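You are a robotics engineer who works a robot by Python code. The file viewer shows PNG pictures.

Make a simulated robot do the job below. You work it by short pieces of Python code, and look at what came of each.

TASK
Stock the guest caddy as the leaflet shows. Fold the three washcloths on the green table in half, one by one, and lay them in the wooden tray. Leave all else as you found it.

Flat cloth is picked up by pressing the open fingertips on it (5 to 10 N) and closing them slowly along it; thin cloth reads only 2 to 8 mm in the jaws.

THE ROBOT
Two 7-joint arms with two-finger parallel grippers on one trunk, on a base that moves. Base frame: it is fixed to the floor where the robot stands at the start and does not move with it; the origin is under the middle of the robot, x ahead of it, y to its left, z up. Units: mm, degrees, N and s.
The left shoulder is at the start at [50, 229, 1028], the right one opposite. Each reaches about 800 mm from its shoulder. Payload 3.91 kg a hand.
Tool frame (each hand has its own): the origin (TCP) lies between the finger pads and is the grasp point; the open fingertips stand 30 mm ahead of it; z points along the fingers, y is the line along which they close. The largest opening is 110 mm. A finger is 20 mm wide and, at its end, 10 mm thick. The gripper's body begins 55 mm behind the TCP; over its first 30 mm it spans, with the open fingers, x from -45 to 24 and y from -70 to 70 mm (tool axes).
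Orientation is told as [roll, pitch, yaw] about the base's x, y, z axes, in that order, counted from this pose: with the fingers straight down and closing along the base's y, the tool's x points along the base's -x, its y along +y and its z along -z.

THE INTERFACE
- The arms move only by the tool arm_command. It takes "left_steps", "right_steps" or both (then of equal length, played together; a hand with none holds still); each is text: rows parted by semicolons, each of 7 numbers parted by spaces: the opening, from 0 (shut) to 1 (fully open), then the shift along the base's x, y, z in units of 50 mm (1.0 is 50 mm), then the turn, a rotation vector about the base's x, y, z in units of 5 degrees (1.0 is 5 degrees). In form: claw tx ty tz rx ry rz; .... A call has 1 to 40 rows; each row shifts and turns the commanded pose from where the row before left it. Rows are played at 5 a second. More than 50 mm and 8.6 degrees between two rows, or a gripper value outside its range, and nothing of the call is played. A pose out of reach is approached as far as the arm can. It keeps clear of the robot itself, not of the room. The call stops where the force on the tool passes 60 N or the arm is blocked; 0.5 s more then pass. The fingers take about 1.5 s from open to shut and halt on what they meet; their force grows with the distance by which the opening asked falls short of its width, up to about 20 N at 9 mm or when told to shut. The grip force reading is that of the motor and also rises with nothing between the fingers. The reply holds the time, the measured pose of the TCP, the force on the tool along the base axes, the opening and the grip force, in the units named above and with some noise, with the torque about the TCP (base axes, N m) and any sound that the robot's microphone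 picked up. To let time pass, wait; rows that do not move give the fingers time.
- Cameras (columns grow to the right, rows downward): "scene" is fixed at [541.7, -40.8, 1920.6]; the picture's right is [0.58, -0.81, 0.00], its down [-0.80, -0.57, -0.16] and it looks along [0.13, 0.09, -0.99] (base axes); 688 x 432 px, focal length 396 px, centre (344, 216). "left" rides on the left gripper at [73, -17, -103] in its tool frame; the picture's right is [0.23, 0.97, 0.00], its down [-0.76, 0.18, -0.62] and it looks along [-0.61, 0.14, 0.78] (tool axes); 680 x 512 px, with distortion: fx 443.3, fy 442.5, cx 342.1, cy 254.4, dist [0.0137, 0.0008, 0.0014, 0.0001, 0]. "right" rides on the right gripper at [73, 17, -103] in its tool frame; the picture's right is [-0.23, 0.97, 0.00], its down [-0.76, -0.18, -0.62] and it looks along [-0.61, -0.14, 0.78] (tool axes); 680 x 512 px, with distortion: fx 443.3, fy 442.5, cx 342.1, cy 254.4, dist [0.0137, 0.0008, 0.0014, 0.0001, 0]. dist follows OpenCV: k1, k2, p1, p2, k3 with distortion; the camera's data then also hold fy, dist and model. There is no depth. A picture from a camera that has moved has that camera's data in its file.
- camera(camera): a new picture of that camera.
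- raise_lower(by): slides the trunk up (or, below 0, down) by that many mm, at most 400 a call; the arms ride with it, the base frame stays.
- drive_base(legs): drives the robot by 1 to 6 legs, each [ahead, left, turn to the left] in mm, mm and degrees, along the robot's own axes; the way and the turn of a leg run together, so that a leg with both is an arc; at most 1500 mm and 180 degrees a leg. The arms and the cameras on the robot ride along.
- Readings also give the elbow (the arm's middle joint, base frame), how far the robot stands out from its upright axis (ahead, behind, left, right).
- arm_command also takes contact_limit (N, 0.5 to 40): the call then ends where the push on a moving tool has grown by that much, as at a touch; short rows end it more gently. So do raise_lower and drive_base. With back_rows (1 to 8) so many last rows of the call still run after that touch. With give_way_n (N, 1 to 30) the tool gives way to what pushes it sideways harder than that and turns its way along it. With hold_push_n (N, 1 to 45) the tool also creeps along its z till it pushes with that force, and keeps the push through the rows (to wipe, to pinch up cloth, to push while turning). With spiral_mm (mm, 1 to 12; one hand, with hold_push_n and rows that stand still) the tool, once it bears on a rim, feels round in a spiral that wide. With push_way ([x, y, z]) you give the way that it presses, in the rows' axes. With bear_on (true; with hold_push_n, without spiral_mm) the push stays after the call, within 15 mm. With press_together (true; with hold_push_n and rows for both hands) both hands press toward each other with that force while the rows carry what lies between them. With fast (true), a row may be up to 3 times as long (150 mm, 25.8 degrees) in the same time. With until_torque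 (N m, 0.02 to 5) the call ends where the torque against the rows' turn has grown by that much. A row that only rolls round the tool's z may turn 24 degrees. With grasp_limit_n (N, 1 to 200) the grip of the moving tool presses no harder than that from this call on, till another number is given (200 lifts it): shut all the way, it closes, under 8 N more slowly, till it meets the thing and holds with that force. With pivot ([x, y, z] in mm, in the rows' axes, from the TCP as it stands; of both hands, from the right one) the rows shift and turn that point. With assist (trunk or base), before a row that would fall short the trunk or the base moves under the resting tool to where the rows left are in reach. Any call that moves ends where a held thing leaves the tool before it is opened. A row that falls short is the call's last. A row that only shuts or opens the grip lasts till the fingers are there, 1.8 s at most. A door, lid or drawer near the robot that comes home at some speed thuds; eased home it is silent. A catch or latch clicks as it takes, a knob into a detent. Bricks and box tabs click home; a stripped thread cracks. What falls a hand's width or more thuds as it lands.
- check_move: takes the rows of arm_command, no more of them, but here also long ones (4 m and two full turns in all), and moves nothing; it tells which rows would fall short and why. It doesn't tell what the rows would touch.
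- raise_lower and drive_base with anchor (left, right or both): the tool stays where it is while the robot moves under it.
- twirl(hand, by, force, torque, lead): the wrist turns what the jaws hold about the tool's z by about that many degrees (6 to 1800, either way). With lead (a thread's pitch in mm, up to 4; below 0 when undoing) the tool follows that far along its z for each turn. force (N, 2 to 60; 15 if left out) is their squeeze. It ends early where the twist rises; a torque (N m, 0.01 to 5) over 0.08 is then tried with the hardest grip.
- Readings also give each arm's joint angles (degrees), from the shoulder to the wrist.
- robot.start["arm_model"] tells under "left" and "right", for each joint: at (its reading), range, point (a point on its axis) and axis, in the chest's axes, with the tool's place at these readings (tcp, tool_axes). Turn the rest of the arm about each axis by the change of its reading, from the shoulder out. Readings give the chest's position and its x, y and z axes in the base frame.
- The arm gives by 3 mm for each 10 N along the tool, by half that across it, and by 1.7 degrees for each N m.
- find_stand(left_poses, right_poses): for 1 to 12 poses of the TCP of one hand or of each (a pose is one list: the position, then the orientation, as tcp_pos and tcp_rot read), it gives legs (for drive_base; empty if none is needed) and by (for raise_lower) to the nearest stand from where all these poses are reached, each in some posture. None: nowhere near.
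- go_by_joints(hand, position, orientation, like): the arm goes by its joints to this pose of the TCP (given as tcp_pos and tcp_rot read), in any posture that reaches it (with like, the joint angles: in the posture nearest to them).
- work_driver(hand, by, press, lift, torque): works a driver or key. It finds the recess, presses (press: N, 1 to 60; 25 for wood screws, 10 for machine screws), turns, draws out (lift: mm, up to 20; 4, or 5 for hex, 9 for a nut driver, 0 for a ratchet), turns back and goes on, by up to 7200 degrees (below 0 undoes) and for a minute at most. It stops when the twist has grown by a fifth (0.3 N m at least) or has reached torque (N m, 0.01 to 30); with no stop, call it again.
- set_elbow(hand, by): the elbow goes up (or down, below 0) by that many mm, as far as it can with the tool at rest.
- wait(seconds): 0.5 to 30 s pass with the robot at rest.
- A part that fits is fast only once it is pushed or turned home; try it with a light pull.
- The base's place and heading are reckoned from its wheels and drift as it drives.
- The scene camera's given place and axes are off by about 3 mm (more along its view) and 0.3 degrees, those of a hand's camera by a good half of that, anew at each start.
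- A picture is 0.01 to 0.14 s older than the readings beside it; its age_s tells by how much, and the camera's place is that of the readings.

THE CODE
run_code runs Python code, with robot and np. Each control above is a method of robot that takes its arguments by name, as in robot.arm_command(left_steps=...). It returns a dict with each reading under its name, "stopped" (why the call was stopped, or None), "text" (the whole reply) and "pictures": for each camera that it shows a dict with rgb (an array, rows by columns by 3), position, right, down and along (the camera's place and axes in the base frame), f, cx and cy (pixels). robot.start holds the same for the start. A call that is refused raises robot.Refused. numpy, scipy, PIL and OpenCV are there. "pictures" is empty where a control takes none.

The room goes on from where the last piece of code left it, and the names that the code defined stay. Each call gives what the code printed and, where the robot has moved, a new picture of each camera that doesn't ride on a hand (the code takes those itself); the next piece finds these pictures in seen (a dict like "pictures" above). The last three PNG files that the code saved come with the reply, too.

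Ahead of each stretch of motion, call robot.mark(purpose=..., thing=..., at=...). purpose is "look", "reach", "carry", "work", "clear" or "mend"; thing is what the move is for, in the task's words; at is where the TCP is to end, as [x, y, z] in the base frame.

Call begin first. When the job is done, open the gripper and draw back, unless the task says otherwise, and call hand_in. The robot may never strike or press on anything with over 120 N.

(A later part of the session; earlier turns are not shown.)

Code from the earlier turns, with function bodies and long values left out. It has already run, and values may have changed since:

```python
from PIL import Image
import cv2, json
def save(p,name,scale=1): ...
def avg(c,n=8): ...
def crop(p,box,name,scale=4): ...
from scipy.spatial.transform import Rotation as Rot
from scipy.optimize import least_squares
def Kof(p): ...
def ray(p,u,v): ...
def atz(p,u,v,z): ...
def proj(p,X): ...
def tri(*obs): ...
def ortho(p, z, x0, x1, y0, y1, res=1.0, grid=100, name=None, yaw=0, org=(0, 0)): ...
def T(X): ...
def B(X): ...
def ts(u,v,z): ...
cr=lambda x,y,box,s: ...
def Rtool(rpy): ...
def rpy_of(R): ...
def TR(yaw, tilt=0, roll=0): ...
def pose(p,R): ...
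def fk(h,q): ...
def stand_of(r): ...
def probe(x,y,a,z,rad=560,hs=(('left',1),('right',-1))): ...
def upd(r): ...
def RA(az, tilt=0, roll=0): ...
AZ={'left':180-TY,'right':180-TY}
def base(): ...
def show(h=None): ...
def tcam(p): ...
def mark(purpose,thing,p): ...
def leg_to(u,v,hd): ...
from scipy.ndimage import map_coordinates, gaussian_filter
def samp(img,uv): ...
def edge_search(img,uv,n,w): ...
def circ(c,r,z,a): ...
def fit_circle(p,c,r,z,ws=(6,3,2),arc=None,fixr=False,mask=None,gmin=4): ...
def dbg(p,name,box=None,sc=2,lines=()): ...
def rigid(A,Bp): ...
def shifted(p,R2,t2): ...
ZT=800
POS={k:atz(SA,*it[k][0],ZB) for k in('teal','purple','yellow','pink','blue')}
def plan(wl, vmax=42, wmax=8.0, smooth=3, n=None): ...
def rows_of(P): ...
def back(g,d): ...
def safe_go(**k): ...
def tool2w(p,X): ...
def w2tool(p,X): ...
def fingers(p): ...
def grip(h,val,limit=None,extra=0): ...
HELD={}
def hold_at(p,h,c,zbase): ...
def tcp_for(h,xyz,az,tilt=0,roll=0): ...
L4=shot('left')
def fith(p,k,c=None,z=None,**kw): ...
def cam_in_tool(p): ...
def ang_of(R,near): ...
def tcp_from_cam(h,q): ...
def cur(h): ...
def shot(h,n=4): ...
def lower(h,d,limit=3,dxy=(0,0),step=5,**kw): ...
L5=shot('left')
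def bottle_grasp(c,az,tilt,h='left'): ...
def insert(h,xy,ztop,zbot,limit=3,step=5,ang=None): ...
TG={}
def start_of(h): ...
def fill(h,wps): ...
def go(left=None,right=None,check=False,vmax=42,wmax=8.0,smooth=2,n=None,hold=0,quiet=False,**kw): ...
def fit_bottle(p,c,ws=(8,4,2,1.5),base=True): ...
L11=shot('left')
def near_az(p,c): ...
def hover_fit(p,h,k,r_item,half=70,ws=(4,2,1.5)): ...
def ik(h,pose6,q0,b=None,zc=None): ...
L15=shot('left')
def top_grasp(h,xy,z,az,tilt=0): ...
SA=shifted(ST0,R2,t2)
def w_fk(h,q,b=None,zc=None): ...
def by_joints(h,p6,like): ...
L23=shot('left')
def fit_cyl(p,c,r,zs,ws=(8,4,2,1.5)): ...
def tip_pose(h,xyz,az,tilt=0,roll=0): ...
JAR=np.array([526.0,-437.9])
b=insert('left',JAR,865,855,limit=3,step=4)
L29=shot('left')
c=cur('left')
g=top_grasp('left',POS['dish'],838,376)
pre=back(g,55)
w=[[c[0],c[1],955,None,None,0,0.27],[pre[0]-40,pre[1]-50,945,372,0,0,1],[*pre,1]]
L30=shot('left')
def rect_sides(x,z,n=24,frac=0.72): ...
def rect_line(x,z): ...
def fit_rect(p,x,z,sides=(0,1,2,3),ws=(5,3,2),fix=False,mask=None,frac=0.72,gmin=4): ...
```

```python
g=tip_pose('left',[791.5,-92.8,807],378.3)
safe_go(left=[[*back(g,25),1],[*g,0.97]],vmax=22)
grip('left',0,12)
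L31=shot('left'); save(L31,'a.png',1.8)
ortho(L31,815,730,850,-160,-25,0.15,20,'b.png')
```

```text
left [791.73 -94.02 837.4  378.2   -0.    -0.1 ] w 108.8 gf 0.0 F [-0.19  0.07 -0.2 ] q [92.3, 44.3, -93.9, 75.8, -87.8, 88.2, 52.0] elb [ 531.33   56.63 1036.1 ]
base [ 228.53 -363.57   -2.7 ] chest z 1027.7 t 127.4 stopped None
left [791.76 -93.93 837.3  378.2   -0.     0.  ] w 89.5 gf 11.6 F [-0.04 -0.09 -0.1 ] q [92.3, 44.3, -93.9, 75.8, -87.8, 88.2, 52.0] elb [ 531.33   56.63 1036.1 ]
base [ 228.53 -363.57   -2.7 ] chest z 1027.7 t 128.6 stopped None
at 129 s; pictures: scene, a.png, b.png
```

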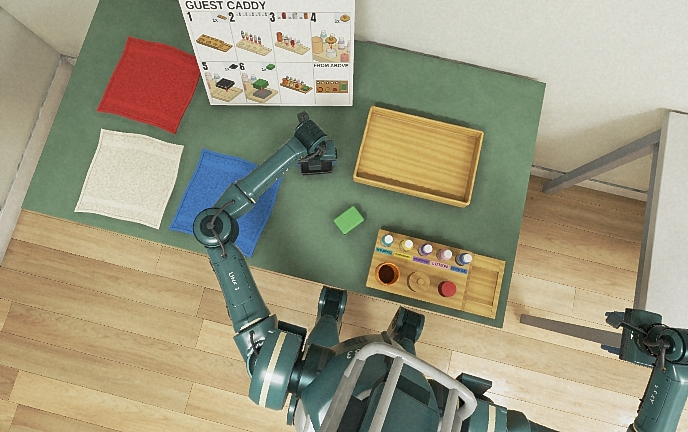

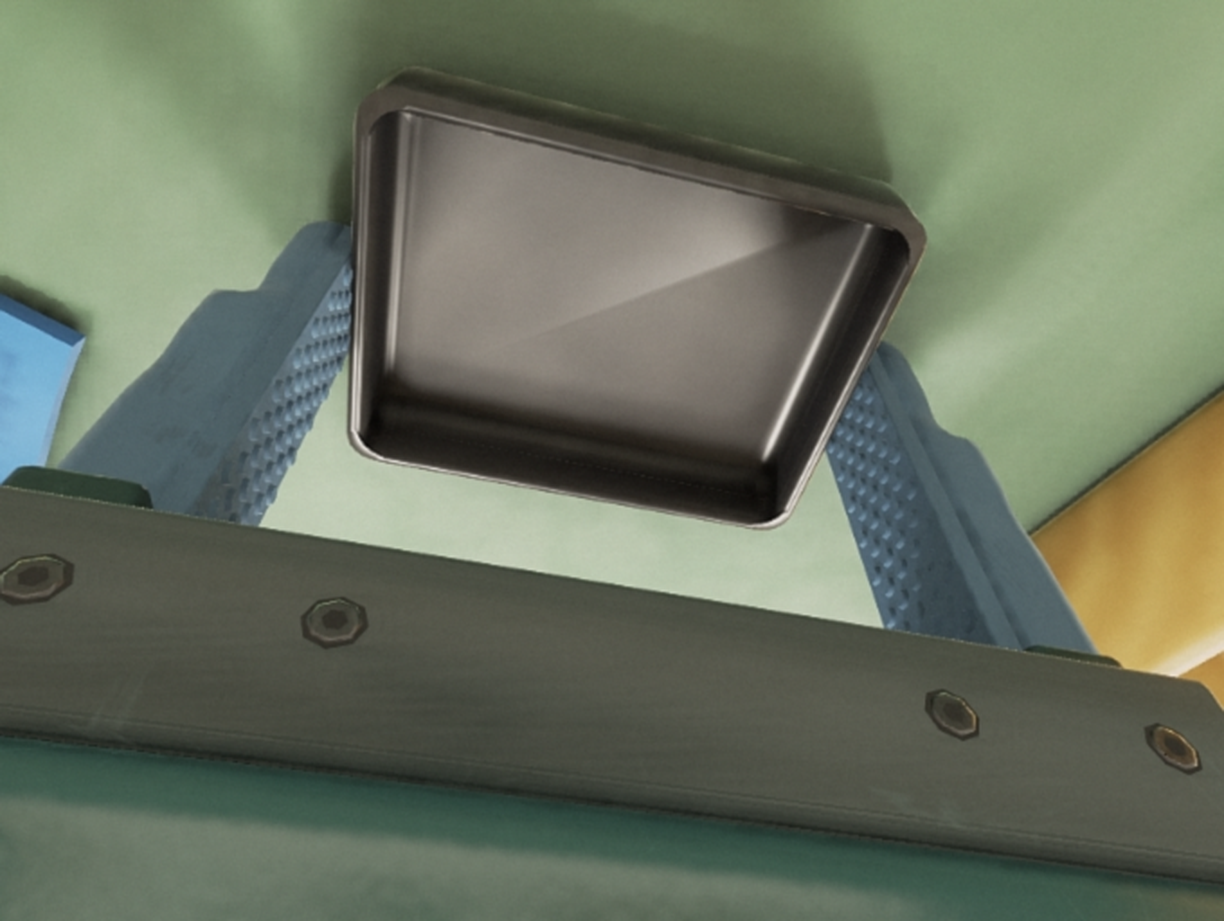

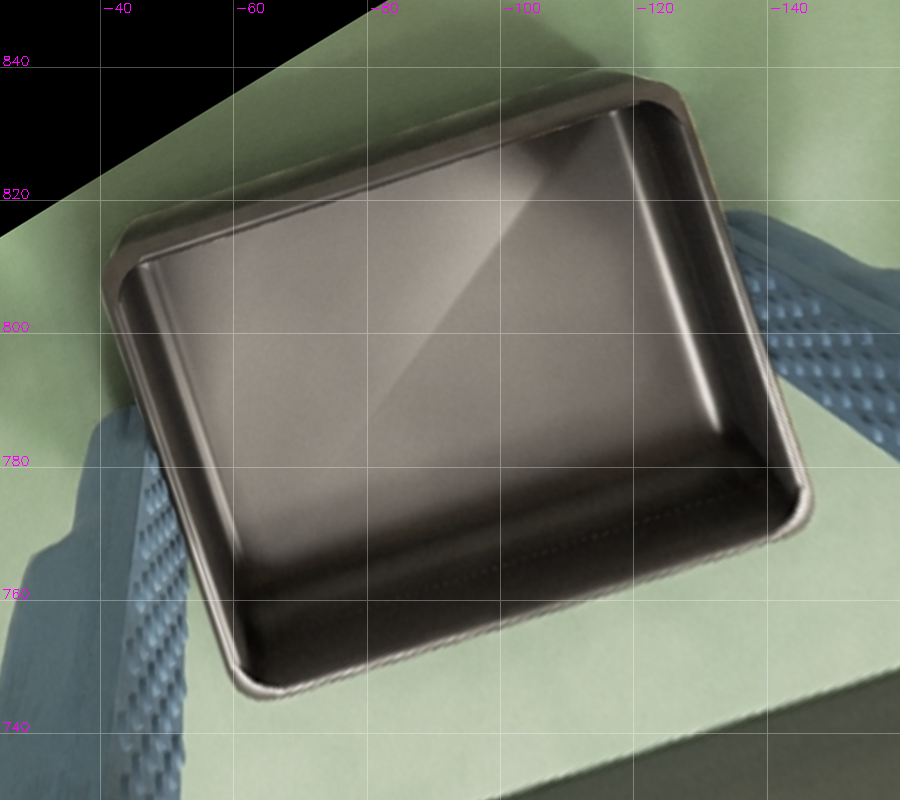

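```python
import matplotlib; matplotlib.use('Agg'); import matplotlib.pyplot as plt
def profile(p,c,az,z,rng,half=20):
    e1=np.array([np.cos(np.radians(az)),np.sin(np.radians(az))]); e2=np.array([-e1[1],e1[0]])
    s=np.arange(*rng,0.1); t=np.linspace(-half,half,41)
    P=np.array(c)[None,None,:2]+s[:,None,None]*e1+t[None,:,None]*e2
    P=np.concatenate([P,np.full(P.shape[:2]+(1,),z)],2)
    return s,samp(p['rgb'],proj(p,P.reshape(-1,3)).reshape(len(s),len(t),2)).mean(1)
fig,ax=plt.subplots(2,2,figsize=(14,8)); c0=[791.5,-92.8]
for a_,(az,rng) in zip(ax.ravel(),((18.3,(25,45)),(198.3,(28,42)),(108.3,(38,52)),(288.3,(38,52)))):
    for p,ls in((L30,'--'),(L31,'-')):
        s,v=profile(p,c0,az,816,rng,half=10 if az in(108.3,288.3) else 20)
        a_.plot(s,v[:,0],'r'+ls,s,v[:,1],'g'+ls)
    a_.set_title(str(az)); a_.grid(); a_.set_xticks(np.arange(*rng,1))
plt.tight_layout(); plt.savefig('a.png',dpi=90); plt.close()
```

```text
Traceback (most recent call last):
  File "code63", line 2, in <module>
    import matplotlib; matplotlib.use('Agg'); import matplotlib.pyplot as plt
    ^^^^^^^^^^^^^^^^^
ModuleNotFoundError: No module named 'matplotlib'
at 129 s; pictures: none, as the robot has not moved
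```

```python
from scipy.signal import find_peaks
def profile(p,c,az,z,rng,half=20):
    e1=np.array([np.cos(np.radians(az)),np.sin(np.radians(az))]); e2=np.array([-e1[1],e1[0]])
    s=np.arange(*rng,0.1); t=np.linspace(-half,half,41)
    P=np.array(c)[None,None,:2]+s[:,None,None]*e1+t[None,:,None]*e2
    P=np.concatenate([P,np.full(P.shape[:2]+(1,),z)],2)
    return s,samp(p['rgb'],proj(p,P.reshape(-1,3)).reshape(len(s),len(t),2)).mean(1)
def edges(p,c,az,z,rng,half=20,hmin=0.35):
    s,v=profile(p,c,az,z,rng,half); d=np.gradient(gaussian_filter(v,(1.5,0)),axis=0); g=np.linalg.norm(d,axis=1)
    pk=find_peaks(g,height=hmin,distance=4)[0]
    return [(round(float(s[i]),1),round(float(g[i]*np.sign(d[i].sum())),1)) for i in pk]
c0=[791.5,-92.8]
for az,rng in ((18.3,(28,45)),(198.3,(28,42)),(108.3,(40,52)),(288.3,(40,52))):
    for p in (L30,L31): print(az,edges(p,c0,az,816,rng))
for p in (L30,L31): print('foot',edges(p,c0,18.3,800,(28,42)))
```

```text
18.3 [(32.1, 0.5), (32.9, -9.9), (33.6, 14.2), (34.2, -15.7), (35.8, 0.4), (36.5, -4.0), (37.7, 2.7), (38.1, 2.7), (39.0, -7.4), (40.3, 1.2), (41.1, 1.2), (42.0, 1.5), (44.2, 0.7)]
18.3 [(28.6, -0.8), (29.5, -0.7), (30.4, -0.6), (30.9, -0.6), (32.7, -14.2), (33.3, 8.3), (33.9, -7.5), (35.1, -0.7), (36.2, -5.8), (39.0, 4.0), (39.6, -3.5), (40.4, 0.9), (41.9, 1.0), (42.5, 1.1), (43.8, 0.8)]
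198.3 [(30.6, 1.2), (33.5, 12.6), (34.3, -1.2), (34.9, 8.9), (38.0, 0.5)]
198.3 [(29.0, 0.4), (31.0, 0.8), (34.1, 13.6), (35.5, 11.5), (39.7, 0.4), (40.7, 0.4)]
108.3 [(40.1, -0.9), (40.7, 1.9), (43.0, 13.0), (43.8, 8.4), (44.5, -18.5), (45.4, 11.8), (47.8, 1.1), (48.4, 1.0), (48.9, 1.0), (49.9, 0.8)]
108.3 [(41.4, 2.6), (42.8, 20.1), (43.4, -5.4), (43.8, 6.8), (44.3, -24.0), (45.1, 13.1), (46.5, -1.4), (47.0, 1.0), (47.6, -0.9), (48.3, 1.3), (49.0, -0.7), (49.7, 2.1), (50.3, -0.9), (51.0, 1.6), (51.6, -1.2)]
288.3 [(40.6, -1.1), (43.6, 21.5), (44.5, -8.8), (45.8, 9.8), (48.3, 1.1)]
288.3 [(42.2, 1.4), (44.3, 27.1), (45.0, -11.8), (45.8, -10.4), (46.4, 2.7), (47.2, 1.7), (48.0, -1.6), (49.5, 1.4), (50.4, -1.7), (51.7, 1.2)]
foot [(28.3, 0.5), (29.1, -9.4), (29.8, 14.1), (30.5, -15.0), (32.3, 0.4), (33.0, -3.7), (34.3, 2.5), (34.7, 2.5), (35.7, -7.0), (37.1, 1.1), (37.9, 1.1), (39.2, 1.3), (41.2, 0.7)]
foot [(28.3, 8.5), (28.9, -7.5), (30.3, -0.6), (31.5, -5.3), (34.7, 3.5), (35.4, -3.2), (36.4, 0.8), (37.9, 0.9), (38.6, 1.0), (39.7, 0.7), (40.2, 0.6), (41.6, 0.4)]
at 129 s; pictures: none, as the robot has not moved
```

```python
hold_at(L31,'left',[792.1,-93.0],ZT); GA=L31['tcp'][3:].copy(); DYAW=18.3+360-GA[0]; c=cur('left')
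PK=np.array([559.,-618])
hov=tcp_for('left',[*PK,836],269.3-DYAW,GA[1],GA[2])
mark('carry','black soap dish',tcp_for('left',[*PK,808],269.3))
w=[[c[0]-10,c[1]-5,c[2]+90],[hov[0]+30,hov[1]+25,950,hov[3]],[hov[0],hov[1],925],[*hov]]
safe_go(left=w,vmax=[38,42,30,25],hold=1)
L32=shot('left'); b=tool2w(L32,HELD['left']['base'])[0]; print(b)
dbg(L32,'a.png',None,1.8,[rect_line([*PK,-0.7,94.75,74.4],815),rect_line([*b[:2],-0.7,90.6,70.2],b[2]+17)])
```

```text
{'base': array([ 0.38, -1.12, 37.15]), 'axis': array([ 0.,  0., -1.])}
Traceback (most recent call last):
  File "code65", line 7, in <module>
    safe_go(left=w,vmax=[38,42,30,25],hold=1)
    ~~~~~~~^^^^^^^^^^^^^^^^^^^^^^^^^^^^^^^^^^
  File "code14", line 6, in safe_go
    if 'every row is in reach' not in c['text']: raise RuntimeError(c['text'])
                                                 ^^^^^^^^^^^^^^^^^^^^^^^^^^^^^
RuntimeError: left hand would fall short: row 18, 19, 20 (row 18: joint 2 at its end (1 is at the shoulder); short by 20.0 mm and 2.0 degrees; no clear posture reaches the last pose from here; it does with the base -71.0 mm ahead and -71.0 to the left; it does with the tool turned by [-6.0, -14.0, 0.0] degrees about the base axes; with assist the robot looks for a place from which the rows are in reach)
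at 129 s; pictures: scene
```

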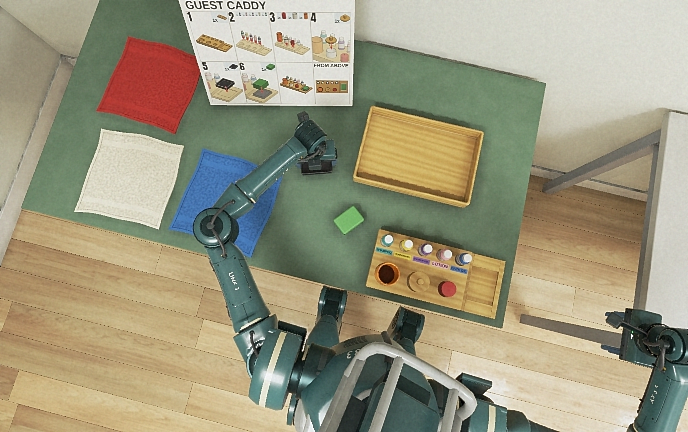

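```python
b0=base(); dth=-15.
def prerot(p,dth):
    Rz=Rot.from_euler('z',-dth,degrees=True).as_matrix(); q=np.array(p,float).copy()
    q[:2]=(Rz@np.r_[q[:2]-b0[:2],0])[:2]+b0[:2]; q[3]-=dth; return q
hi=hov.copy(); hi[2]=950
print(ik('left',hov,[100,-10,-88,70,-84,92,10],b=b0+[0,0,dth]))
hi0=prerot(hi,dth); print(hi0)
w=[[c[0]-10,c[1]-5,c[2]+90],[hi0[0]+60,hi0[1]+160,950,310],[*hi0]]
mark('carry','black soap dish',tcp_for('left',[*PK,808],269.3))
safe_go(left=w,vmax=[38,42,42])
r=upd(robot.drive_base(legs=[[0,0,dth]])); 
for h in AZ: AZ[h]+=dth
TG.clear(); show()
L32=shot('left'); b=tool2w(L32,HELD['left']['base'])[0]; print(b)
dbg(L32,'a.png',None,1.8,[rect_line([*PK,-0.7,94.75,74.4],815),rect_line([*b[:2],L32['tcp'][3]+DYAW+90,90.6,70.2],b[2]+17)])
```

```text
(array([ 96.02,  -9.85, -90.1 ,  76.07, -83.86,  90.25,  12.88]), np.float64(0.0017089108882323506), array([ 609.75, -321.23, 1059.36]))
[ 612.49 -523.65  950.    284.23    0.05   -0.13]
left [ 612.13 -523.65  949.7   284.1     0.5     0.  ] w 89.2 gf 12.0 F [-0.09  0.04 -0.4 ] q [102.8, -11.0, -83.4, 72.1, -79.3, 97.2, 11.1] elb [ 576.05 -226.31 1096.  ]
base [ 228.53 -363.57   -2.7 ] chest z 1026.9 t 132.7 stopped None
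left [ 557.97 -617.33  949.7   269.2    -0.      0.  ] w 89.2 gf 11.8 F [-0.17 -0.15 -0.8 ] q [102.9, -11.3, -83.5, 71.5, -79.1, 97.7, 10.9] elb [ 598.08 -322.04 1096.  ]
right [ 377.28 -937.34  975.     75.1    -0.1     0.1 ] w 65.5 gf 0.1 F [-0.07 -0.19  0.  ] q [106.3, 94.0, -79.8, 104.5, -84.2, 116.0, -80.8] elb [ 112.   -891.33 1030.  ]
base [ 225.96 -362.97  -17.5 ] chest z 1026.9 t 134.0 stopped None
[ 559.19 -617.99  912.61]
at 134 s; pictures: scene, a.png
```

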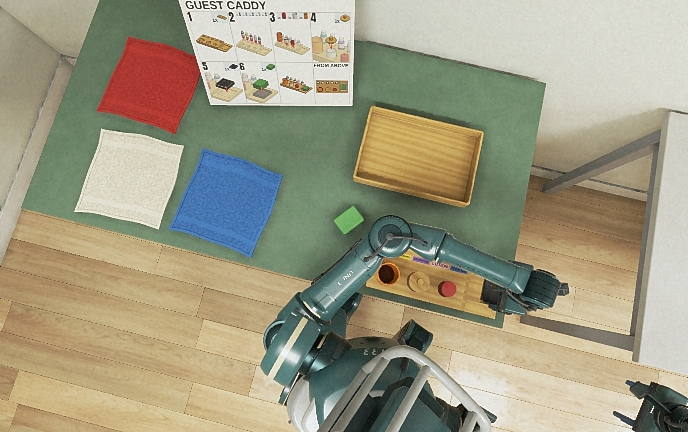

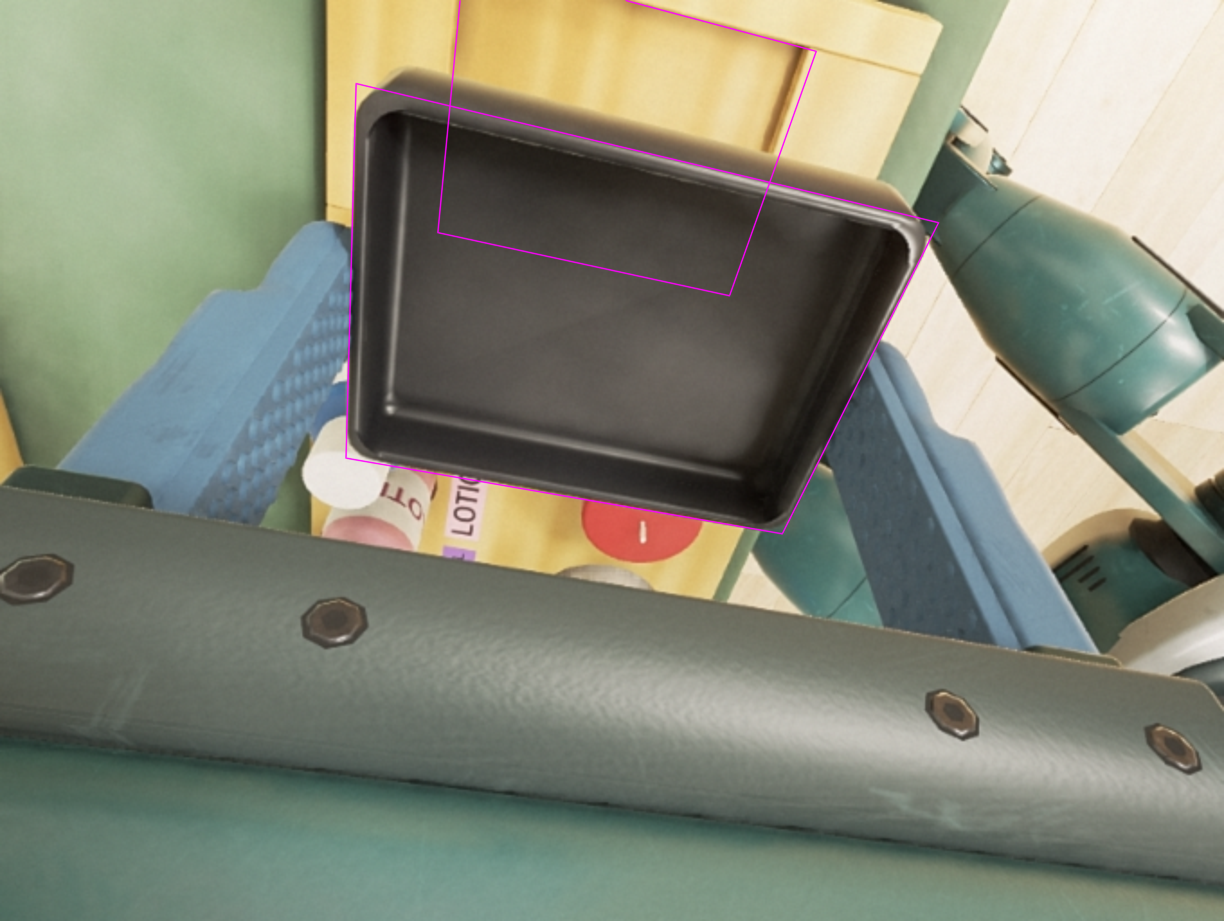

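```python
mk=lambda e:e[:,1]<(65+(e[:,0]*1.8-410)*0.24)/1.8-6
x,e,n=fit_rect(L32,[*PK,-0.7,94.75,74.4],815,sides=(0,2,3),ws=(4,2,1.5),fix=True,mask=mk,frac=0.95,gmin=2); print(x,e,n)
dbg(L32,'b.png',(170,0,560,140),3)
assert np.linalg.norm(x[:2]-PK)<4 and abs(x[2]+0.7)<2
PK=x[:2]; PY=x[2]
hov=tcp_for('left',[*PK,826],270+PY-DYAW,GA[1],GA[2])
safe_go(left=[hov],vmax=28,hold=1)
L33=shot('left'); b=tool2w(L33,HELD['left']['base'])[0]; print(b)
print('right edge of pocket',edges(L33,PK,270+PY,815,(32,54),hmin=0.25)); print('dish foot',edges(L33,b,270+PY,b[2],(30,40)))
dbg(L33,'a.png',None,1.8,[rect_line([*PK,PY,94.75,74.4],815)])
```

```text
[ 560.8  -618.66   -0.67   94.75   74.4 ] 0.09074669546042813 [(0, 4), (2, 8), (3, 11)]
left [ 558.73 -617.85  862.6   269.2    -0.     -0.1 ] w 89.2 gf 11.2 F [ 0.04  0.09 -0.6 ] q [94.8, -10.5, -90.6, 75.3, -84.9, 89.8, 12.3] elb [ 607.32 -320.46 1052.1 ]
base [ 225.93 -363.07  -17.5 ] chest z 1026.9 t 135.5 stopped None
[ 560.16 -618.68  825.51]
right edge of pocket [(32.2, -4.5), (35.3, -7.2), (37.2, 26.0), (38.3, -0.4), (39.0, -0.3), (42.6, 0.3), (44.6, 0.7), (45.5, 0.8), (46.7, 0.6), (49.0, 2.5), (49.6, -2.3), (50.6, -1.5), (51.7, -15.3)]
dish foot [(30.2, -5.8), (31.2, -1.4), (34.1, 7.4), (34.9, -5.2), (37.9, -7.7), (39.6, 27.0)]
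at 136 s; pictures: scene, b.png, a.png
```

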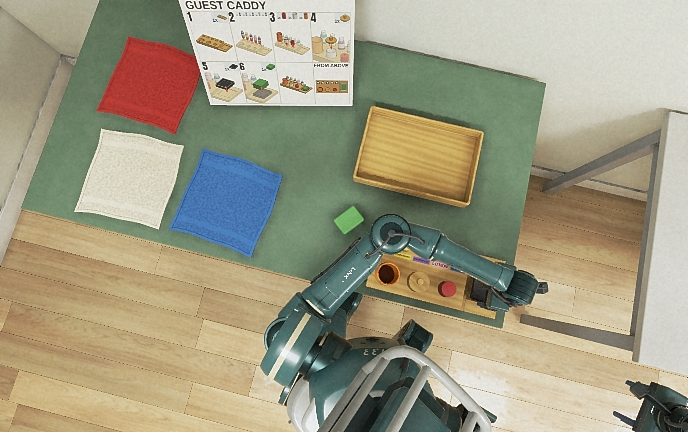

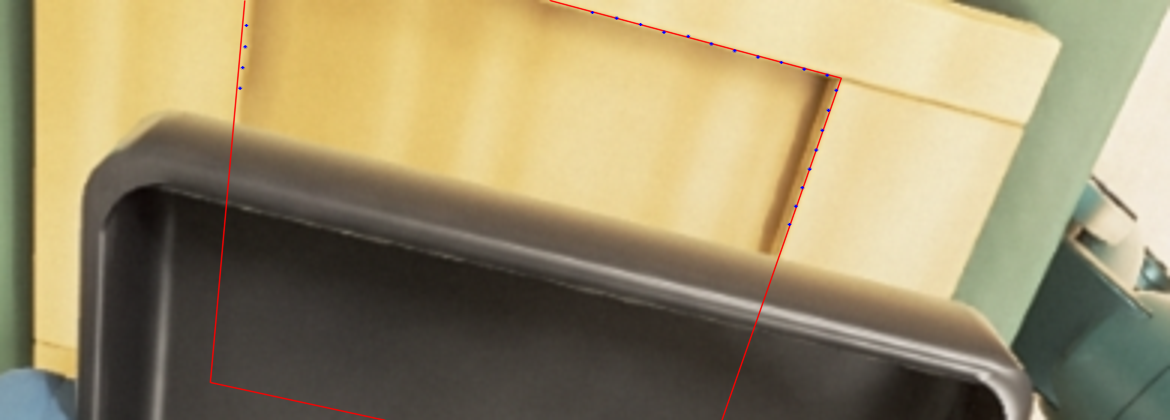

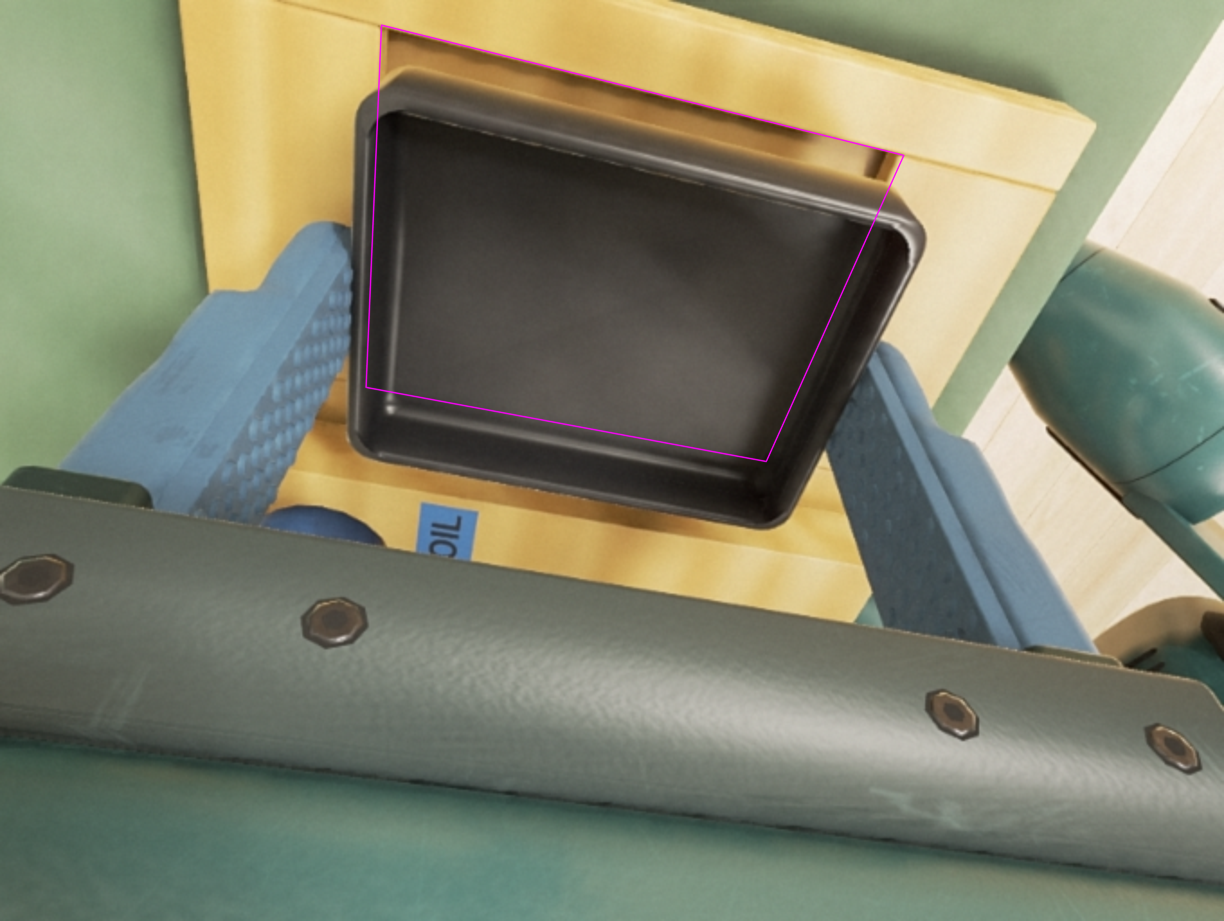

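```python
b=insert('left',PK-[0.2,0],817,806,limit=3,step=3.5)
L34=shot('left'); dbg(L34,'a.png',None,1.5,[rect_line([*PK,PY,94.75,74.4],815)])
```

```text
> stopped in row 7 (left hand): the force on the tool changed by as much as was asked; the commanded pose now lies on the row's line, as far along as the tool got
held base [ 560.24 -618.43  808.35] F [0.39 0.17 0.1 ] w 89.2
at 137 s; pictures: scene, a.png
```

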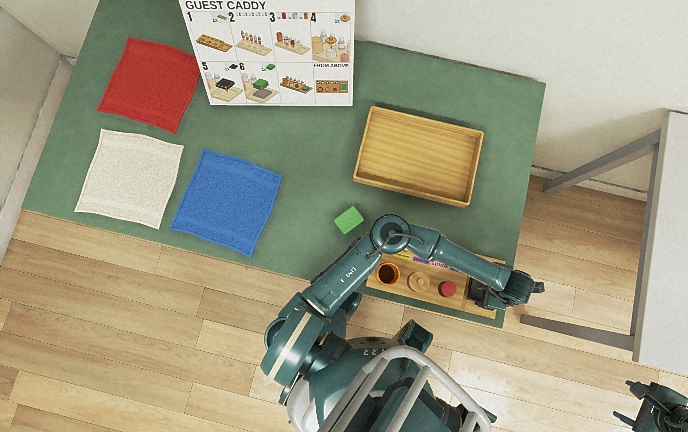

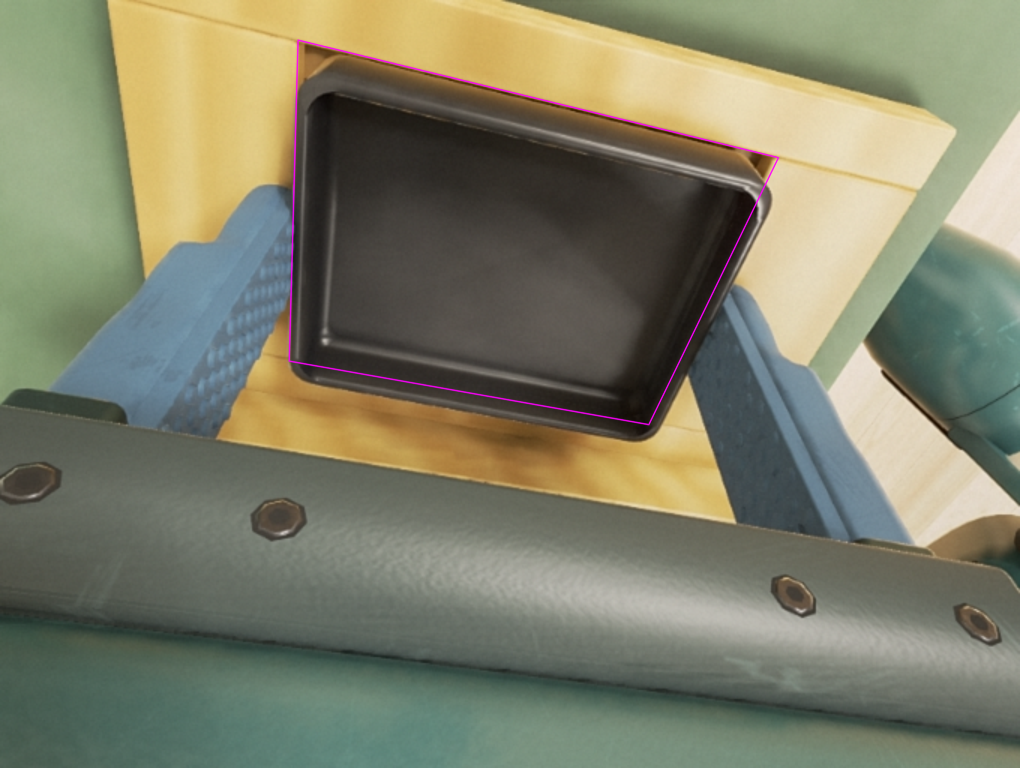

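```python
c=cur('left')
mark('clear','black soap dish',[c[0],c[1],945])
grip('left',0.97); HELD.pop('left')
POS['soap']=np.array([648.,-224])
g=tip_pose('left',[*POS['soap'],813],318); pre=back(g,55)
w=[[c[0],c[1],948,None,0,0,0.97],[pre[0]-5,pre[1]-45,945,315,0,0,0.7],[*pre,0.68]]
mark('reach','green soap',g)
safe_go(left=w,hold=1,vmax=[32,42,30])
L35=shot('left'); save(L35,'a.png',1.8)
```

```text
left [ 559.1 -618.   845.6  269.3    0.1   -0.2] w 106.3 gf 0.1 F [0.2  0.24 0.  ] q [93.2, -10.5, -92.0, 75.4, -86.1, 88.2, 12.3] elb [ 607.32 -320.46 1042.9 ]
base [ 225.93 -363.07  -17.5 ] chest z 1026.9 t 138.0 stopped None
left [ 646.54 -224.64  897.5   318.      0.1     0.1 ] w 74.3 gf 0.1 F [ 0.09 -0.04 -0.2 ] q [97.5, 66.1, -85.8, 125.5, -81.2, 97.1, 35.4] elb [ 561.08   62.07 1046.9 ]
base [ 225.93 -363.07  -17.5 ] chest z 1026.9 t 141.6 stopped None
at 142 s; pictures: scene, a.png
```

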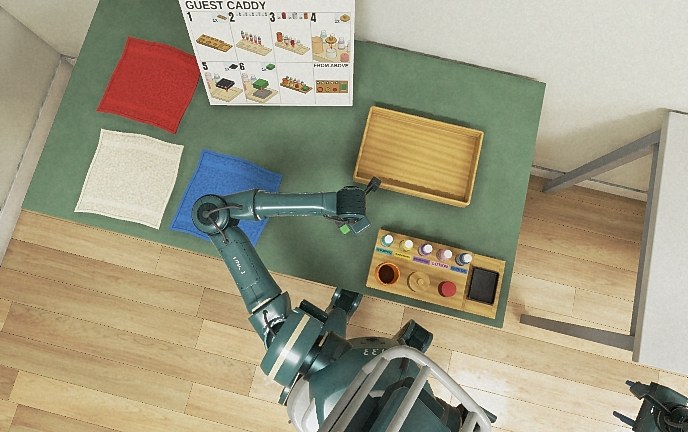

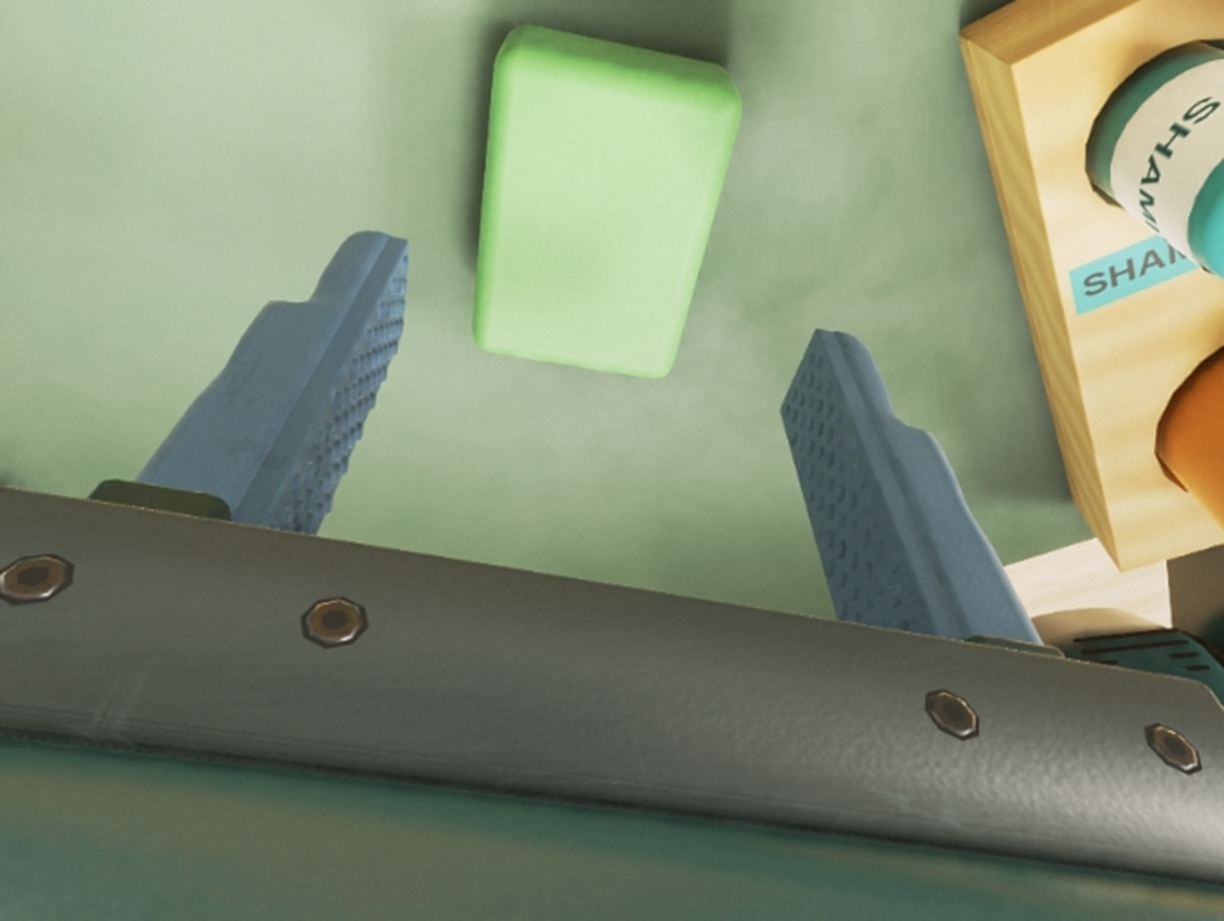

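```python
from scipy.spatial import ConvexHull
sph=np.array([[np.cos(a)*np.cos(b),np.sin(a)*np.cos(b),np.sin(b)] for a in np.radians(np.arange(0,360,20)) for b in np.radians(np.arange(-80,81,20))]+[[0,0,1],[0,0,-1]])
def box_pts(c,yaw,L,W,H,r,z0=ZT):
    C=np.array([[a*(L/2-r),b*(W/2-r),H/2+k*(H/2-r)] for a in(1,-1) for b in(1,-1) for k in(1,-1)])
    P=(C[:,None]+r*sph[None]).reshape(-1,3)
    return P@Rot.from_euler('z',yaw,degrees=True).as_matrix().T+[c[0],c[1],z0]
def soap_contour(p,seed):
    im=gaussian_filter(p['rgb'],(0.7,0.7,0)); s=(im[...,1]-im[...,2])/(im[...,1]+1)
    thr=(s[int(seed[1]),int(seed[0])]+np.median(s[(s>0.05)&(im[...,1]>im[...,0])]))/2
    m=((s>thr)&(im[...,1]>im[...,0]+25)).astype(np.uint8); m=cv2.morphologyEx(m,cv2.MORPH_OPEN,np.ones((5,5)))
    n,lab=cv2.connectedComponents(m); m=(lab==lab[int(seed[1]),int(seed[0])]).astype(np.uint8)
    c=max(cv2.findContours(m,cv2.RETR_EXTERNAL,cv2.CHAIN_APPROX_NONE)[0],key=len)[:,0].astype(float)
    return c[(c[:,0]>3)&(c[:,1]>3)&(c[:,0]<676)][::3]
views=[(L35,(335,110),0),(L4,(60,110),1),(L5,(40,110),1),(L15,(110,25),2),(L23,(645,105),3)]
cons=[soap_contour(p,s) for p,s,k in views]
def resid(y):
    out=[]
    for (p,s,k),c in zip(views,cons):
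        off=np.zeros(2) if k==0 else y[5+2*k:7+2*k]
        eq=ConvexHull(proj(p,box_pts(y[:2]+off,*y[2:7]))).equations
        out.append((c@eq[:,:2].T+eq[:,2]).max(1)+0.5)
    return np.concatenate(out+[(y[7:]-[2,4,2,4,0,0])*0.3])
s=least_squares(resid,[648,-224,-42,69,48,24,4,2,4,2,4,0,0],loss='soft_l1',f_scale=0.7); print(s.x,np.median(np.abs(s.fun)))
SOAP=s.x[:7].copy()
P=proj(L35,box_pts(SOAP[:2],*SOAP[2:7])); L35['dbg']=[(cons[0],P[ConvexHull(P).vertices])]; dbg(L35,'a.png',(230,0,450,230),3)
```

```text
[ 674.55 -118.18   -2.15  146.48  211.24  -22.69   82.14  -29.08   11.28
   88.37  216.22  -98.1    21.85] 30.53581880662699
at 142 s; pictures: a.png
```

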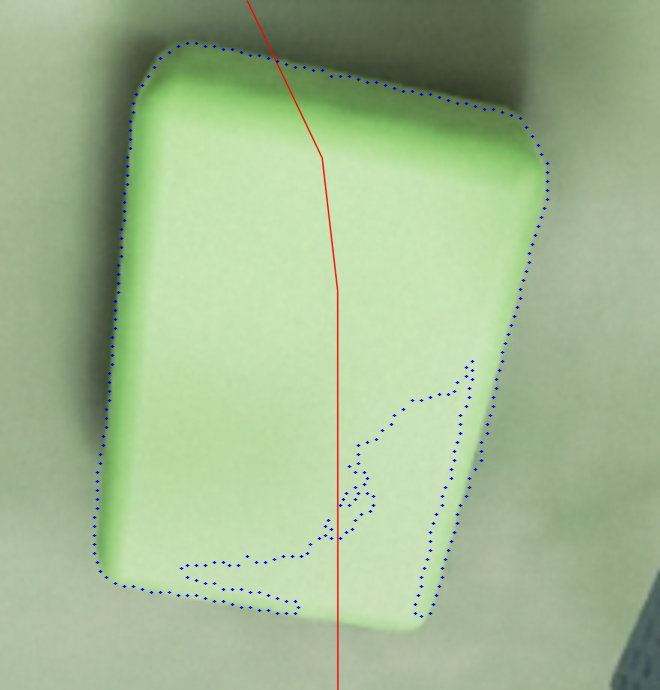

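```python
def hull_samples(P,step=4):
    V=P[ConvexHull(P).vertices]; V=np.vstack([V,V[:1]]); s=np.r_[0,np.cumsum(np.linalg.norm(np.diff(V,axis=0),axis=1))]
    t=np.arange(0,s[-1],step); f=lambda t:np.stack([np.interp(t%s[-1],s,V[:,0]),np.interp(t%s[-1],s,V[:,1])],1)
    tg=f(t+1)-f(t-1); tg/=np.linalg.norm(tg,axis=1)[:,None]
    return f(t),np.stack([tg[:,1],-tg[:,0]],1)
views=[(L35,0),(L4,1),(L5,1),(L15,2),(L23,3)]
y=np.array([648,-225,-42.5,70,48,24,4,1,5,3,6,-1,0.])
for w_ in (10,6,4,2.5,2):
    cons=[]
    for p,k in views:
        off=np.zeros(2) if k==0 else y[5+2*k:7+2*k]
        uv,n=hull_samples(proj(p,box_pts(y[:2]+off,*y[2:7])))
        ok=(uv[:,0]>6)&(uv[:,1]>6)&(uv[:,0]<674)
        e,g_=edge_search(gaussian_filter(p['rgb'],(0.6,0.6,0)),uv[ok],n[ok],w_); cons.append(e[g_>4])
    def resid(y):
        out=[]
        for (p,k),c in zip(views,cons):
            off=np.zeros(2) if k==0 else y[5+2*k:7+2*k]
            eq=ConvexHull(proj(p,box_pts(y[:2]+off,*y[2:7]))).equations
            out.append((c@eq[:,:2].T+eq[:,2]).max(1))
        return np.concatenate(out+[(y[7:]-[1,5,3,6,-1,0])*0.3])
    s=least_squares(resid,y,loss='soft_l1',f_scale=0.5); y=s.x; print(y,np.median(np.abs(s.fun)))
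SOAP=y[:7].copy(); ims=[]
for (p,k),c,box in zip(views,cons,[(230,0,450,230),(0,0,220,230),(0,10,220,240),(0,0,220,230),(460,0,680,230)]):
    off=np.zeros(2) if k==0 else y[5+2*k:7+2*k]
    P=proj(p,box_pts(y[:2]+off,*y[2:7])); p['dbg']=[(c,P[ConvexHull(P).vertices])]; dbg(p,'a.png',box,1.4); ims.append(np.array(Image.open('a.png')))
Image.fromarray(np.hstack(ims)).save('a.png')
```

```text
[ 649.38 -222.56  -39.88   69.91   47.55   28.53    2.18   -1.26    1.58
    0.76    4.02    0.79    0.54] 0.250490025954349
[ 649.89 -222.03  -39.64   70.43   49.58   29.64    4.04   -1.53    1.5
   -0.28    2.62    0.41   -0.07] 0.20550740946325163
[ 650.06 -221.39  -39.68   71.33   51.29   28.91    5.09   -1.61    1.47
    0.08    2.43    0.26   -1.22] 0.21966732003874156
[ 650.13 -221.12  -39.64   71.69   52.     28.71    5.56   -1.64    1.44
    0.13    2.27    0.13   -1.62] 0.23629945786046846
[ 650.16 -221.11  -39.67   71.68   52.06   28.73    5.57   -1.65    1.45
    0.06    2.2    -0.05   -1.55] 0.22898312208411653
at 142 s; pictures: a.png
```

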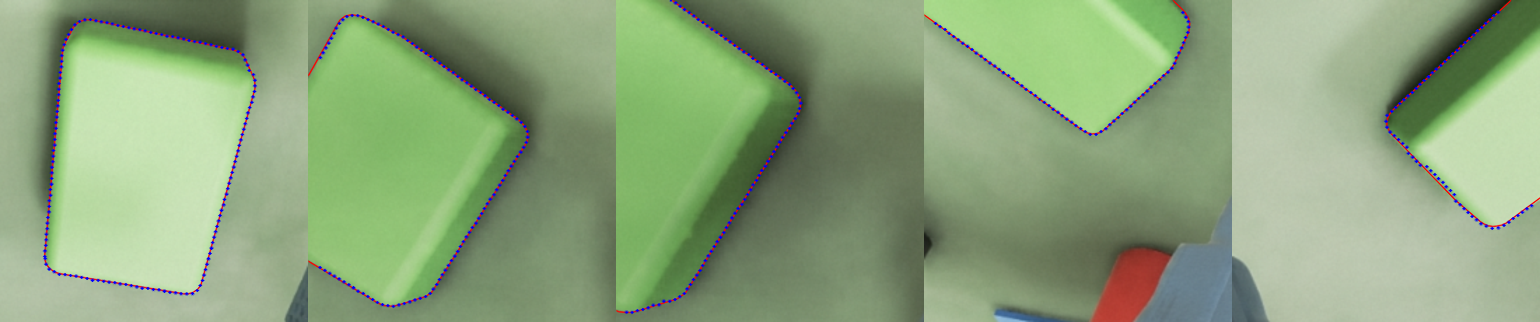

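```python
g=tip_pose('left',[*SOAP[:2],814.5],360+SOAP[2])
mark('reach','green soap',g)
safe_go(left=[[*back(g,25),0.66],[*g,0.62]],vmax=22)
grip('left',0,10)
L36=shot('left'); hold_at(L36,'left',SOAP[:2],ZT); GA=L36['tcp'][3:].copy(); c=cur('left')
P=proj(L36,box_pts(SOAP[:2],*SOAP[2:7])); L36['dbg']=[([],P[ConvexHull(P).vertices])]; dbg(L36,'b.png',None,1.2)
hov=tcp_for('left',[*PK,840],360+PY,GA[1],GA[2])
mark('carry','green soap',tcp_for('left',[*PK,812],360+PY))
safe_go(left=[[c[0],c[1]-5,952],[hov[0]+12,hov[1]+20,960,hov[3]],[hov[0],hov[1],930],[*hov]],vmax=[36,42,30,25],hold=1)
L37=shot('left'); b=tool2w(L37,HELD['left']['base'])[0]; print(b)
P=proj(L37,box_pts(b[:2],L37['tcp'][3],*SOAP[3:7],z0=b[2])); L37['dbg']=[([],P[ConvexHull(P).vertices])]
dbg(L37,'a.png',None,1.8,[rect_line([*PK,PY,90.6,70.2],825)])
```

```text
left [ 649.02 -222.19  844.3   320.2    -0.      0.  ] w 69.3 gf 0.1 F [-0.02  0.22 -0.4 ] q [90.7, 67.1, -89.3, 126.2, -89.0, 90.9, 36.7] elb [ 559.22   64.97 1029.  ]
base [ 225.93 -363.07  -17.5 ] chest z 1026.9 t 143.0 stopped None
left [ 649.13 -221.91  844.6   320.2    -0.      0.  ] w 51.7 gf 9.8 F [ 0.11  0.28 -0.3 ] q [90.8, 67.2, -89.2, 126.2, -88.9, 91.0, 36.6] elb [ 558.61   66.4  1029.1 ]
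base [ 225.93 -363.07  -17.5 ] chest z 1026.9 t 144.2 stopped None
{'base': array([-0.25, -1.33, 44.41]), 'axis': array([ 0.,  0., -1.])}
left [ 561.16 -620.12  883.9   359.2    -0.4     0.1 ] w 51.7 gf 9.1 F [-0.07 -0.19 -1.5 ] q [100.8, -11.1, -93.6, 73.5, -77.8, 87.7, 100.5] elb [ 601.61 -321.29 1081.8 ]
base [ 225.93 -363.07  -17.5 ] chest z 1026.8 t 148.2 stopped None
[ 561.01 -618.86  839.55]
at 148 s; pictures: scene, b.png, a.png
```

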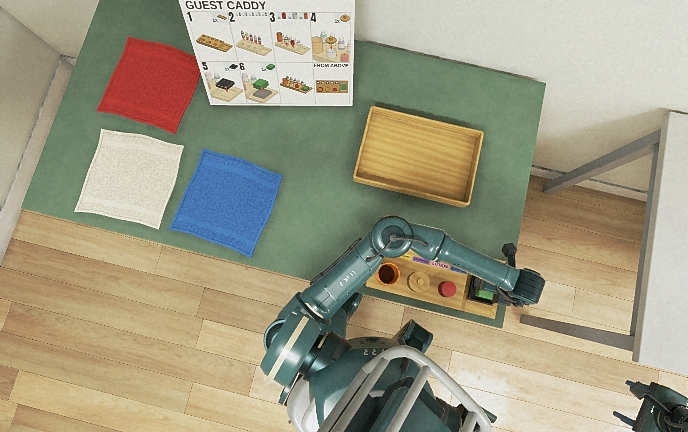

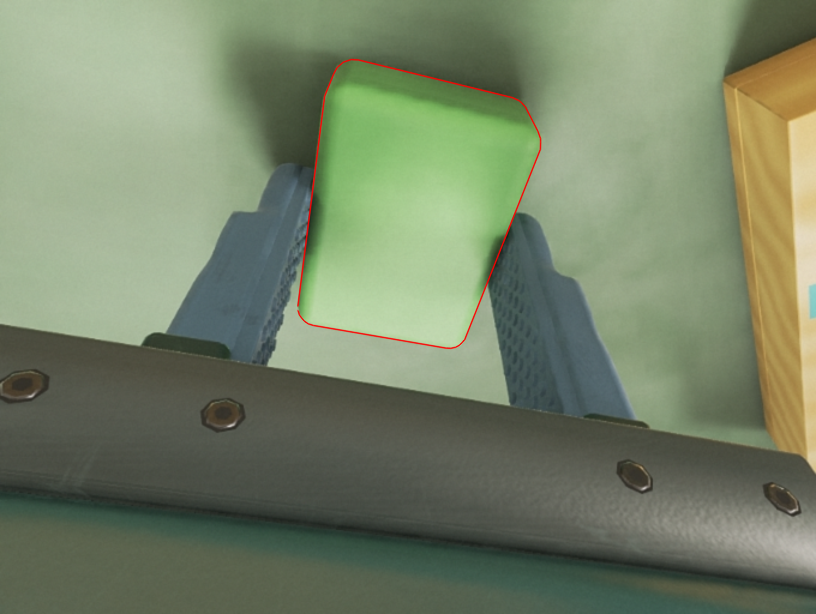

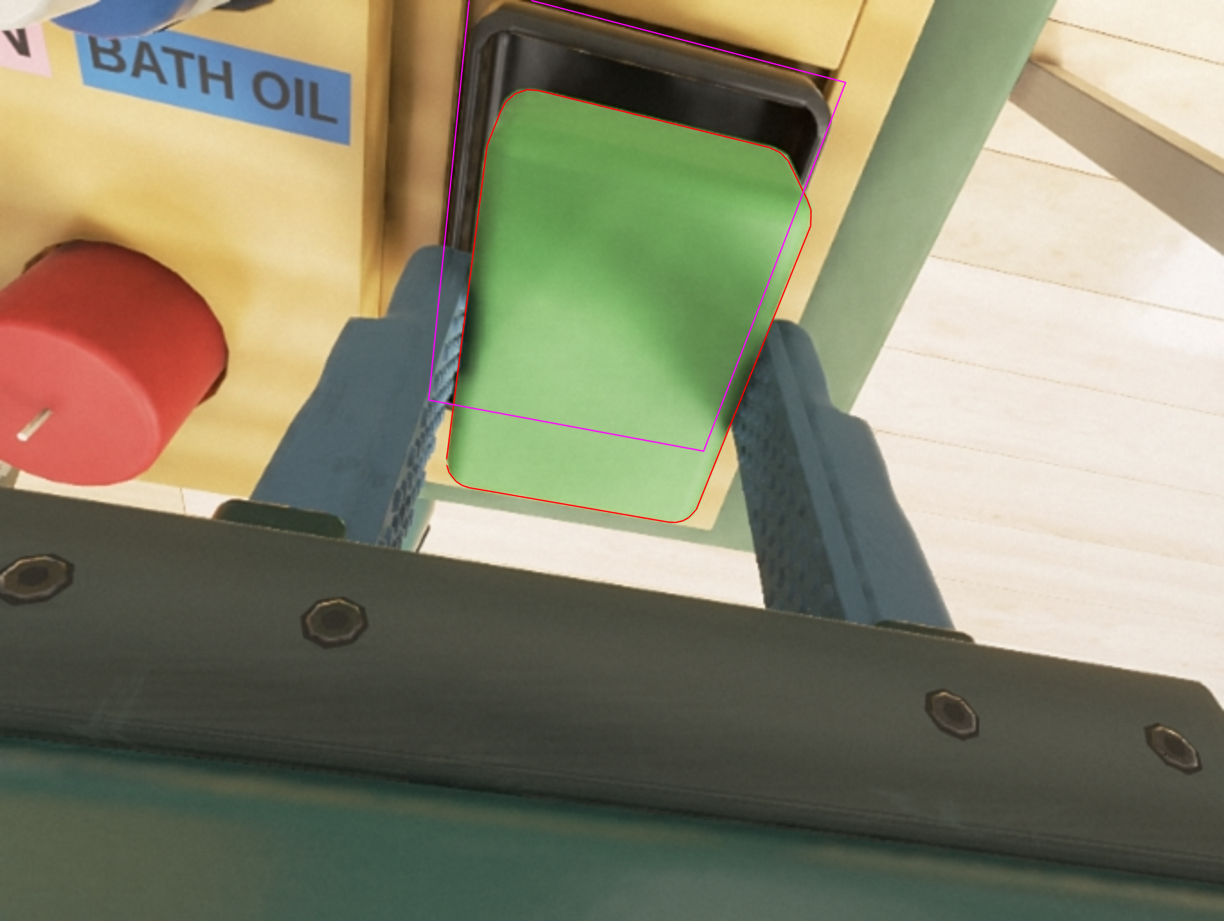

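```python
b=insert('left',[558.7,-618.1],829,809,limit=3,step=4.5)
L38=shot('left'); save(L38,'a.png',1.5)
```

```text
> stopped in row 8 (left hand): the force on the tool changed by as much as was asked; the commanded pose now lies on the row's line, as far along as the tool got
held base [ 558.72 -618.85  812.69] F [0.22 0.02 0.6 ] w 51.7
at 150 s; pictures: scene, a.png
```

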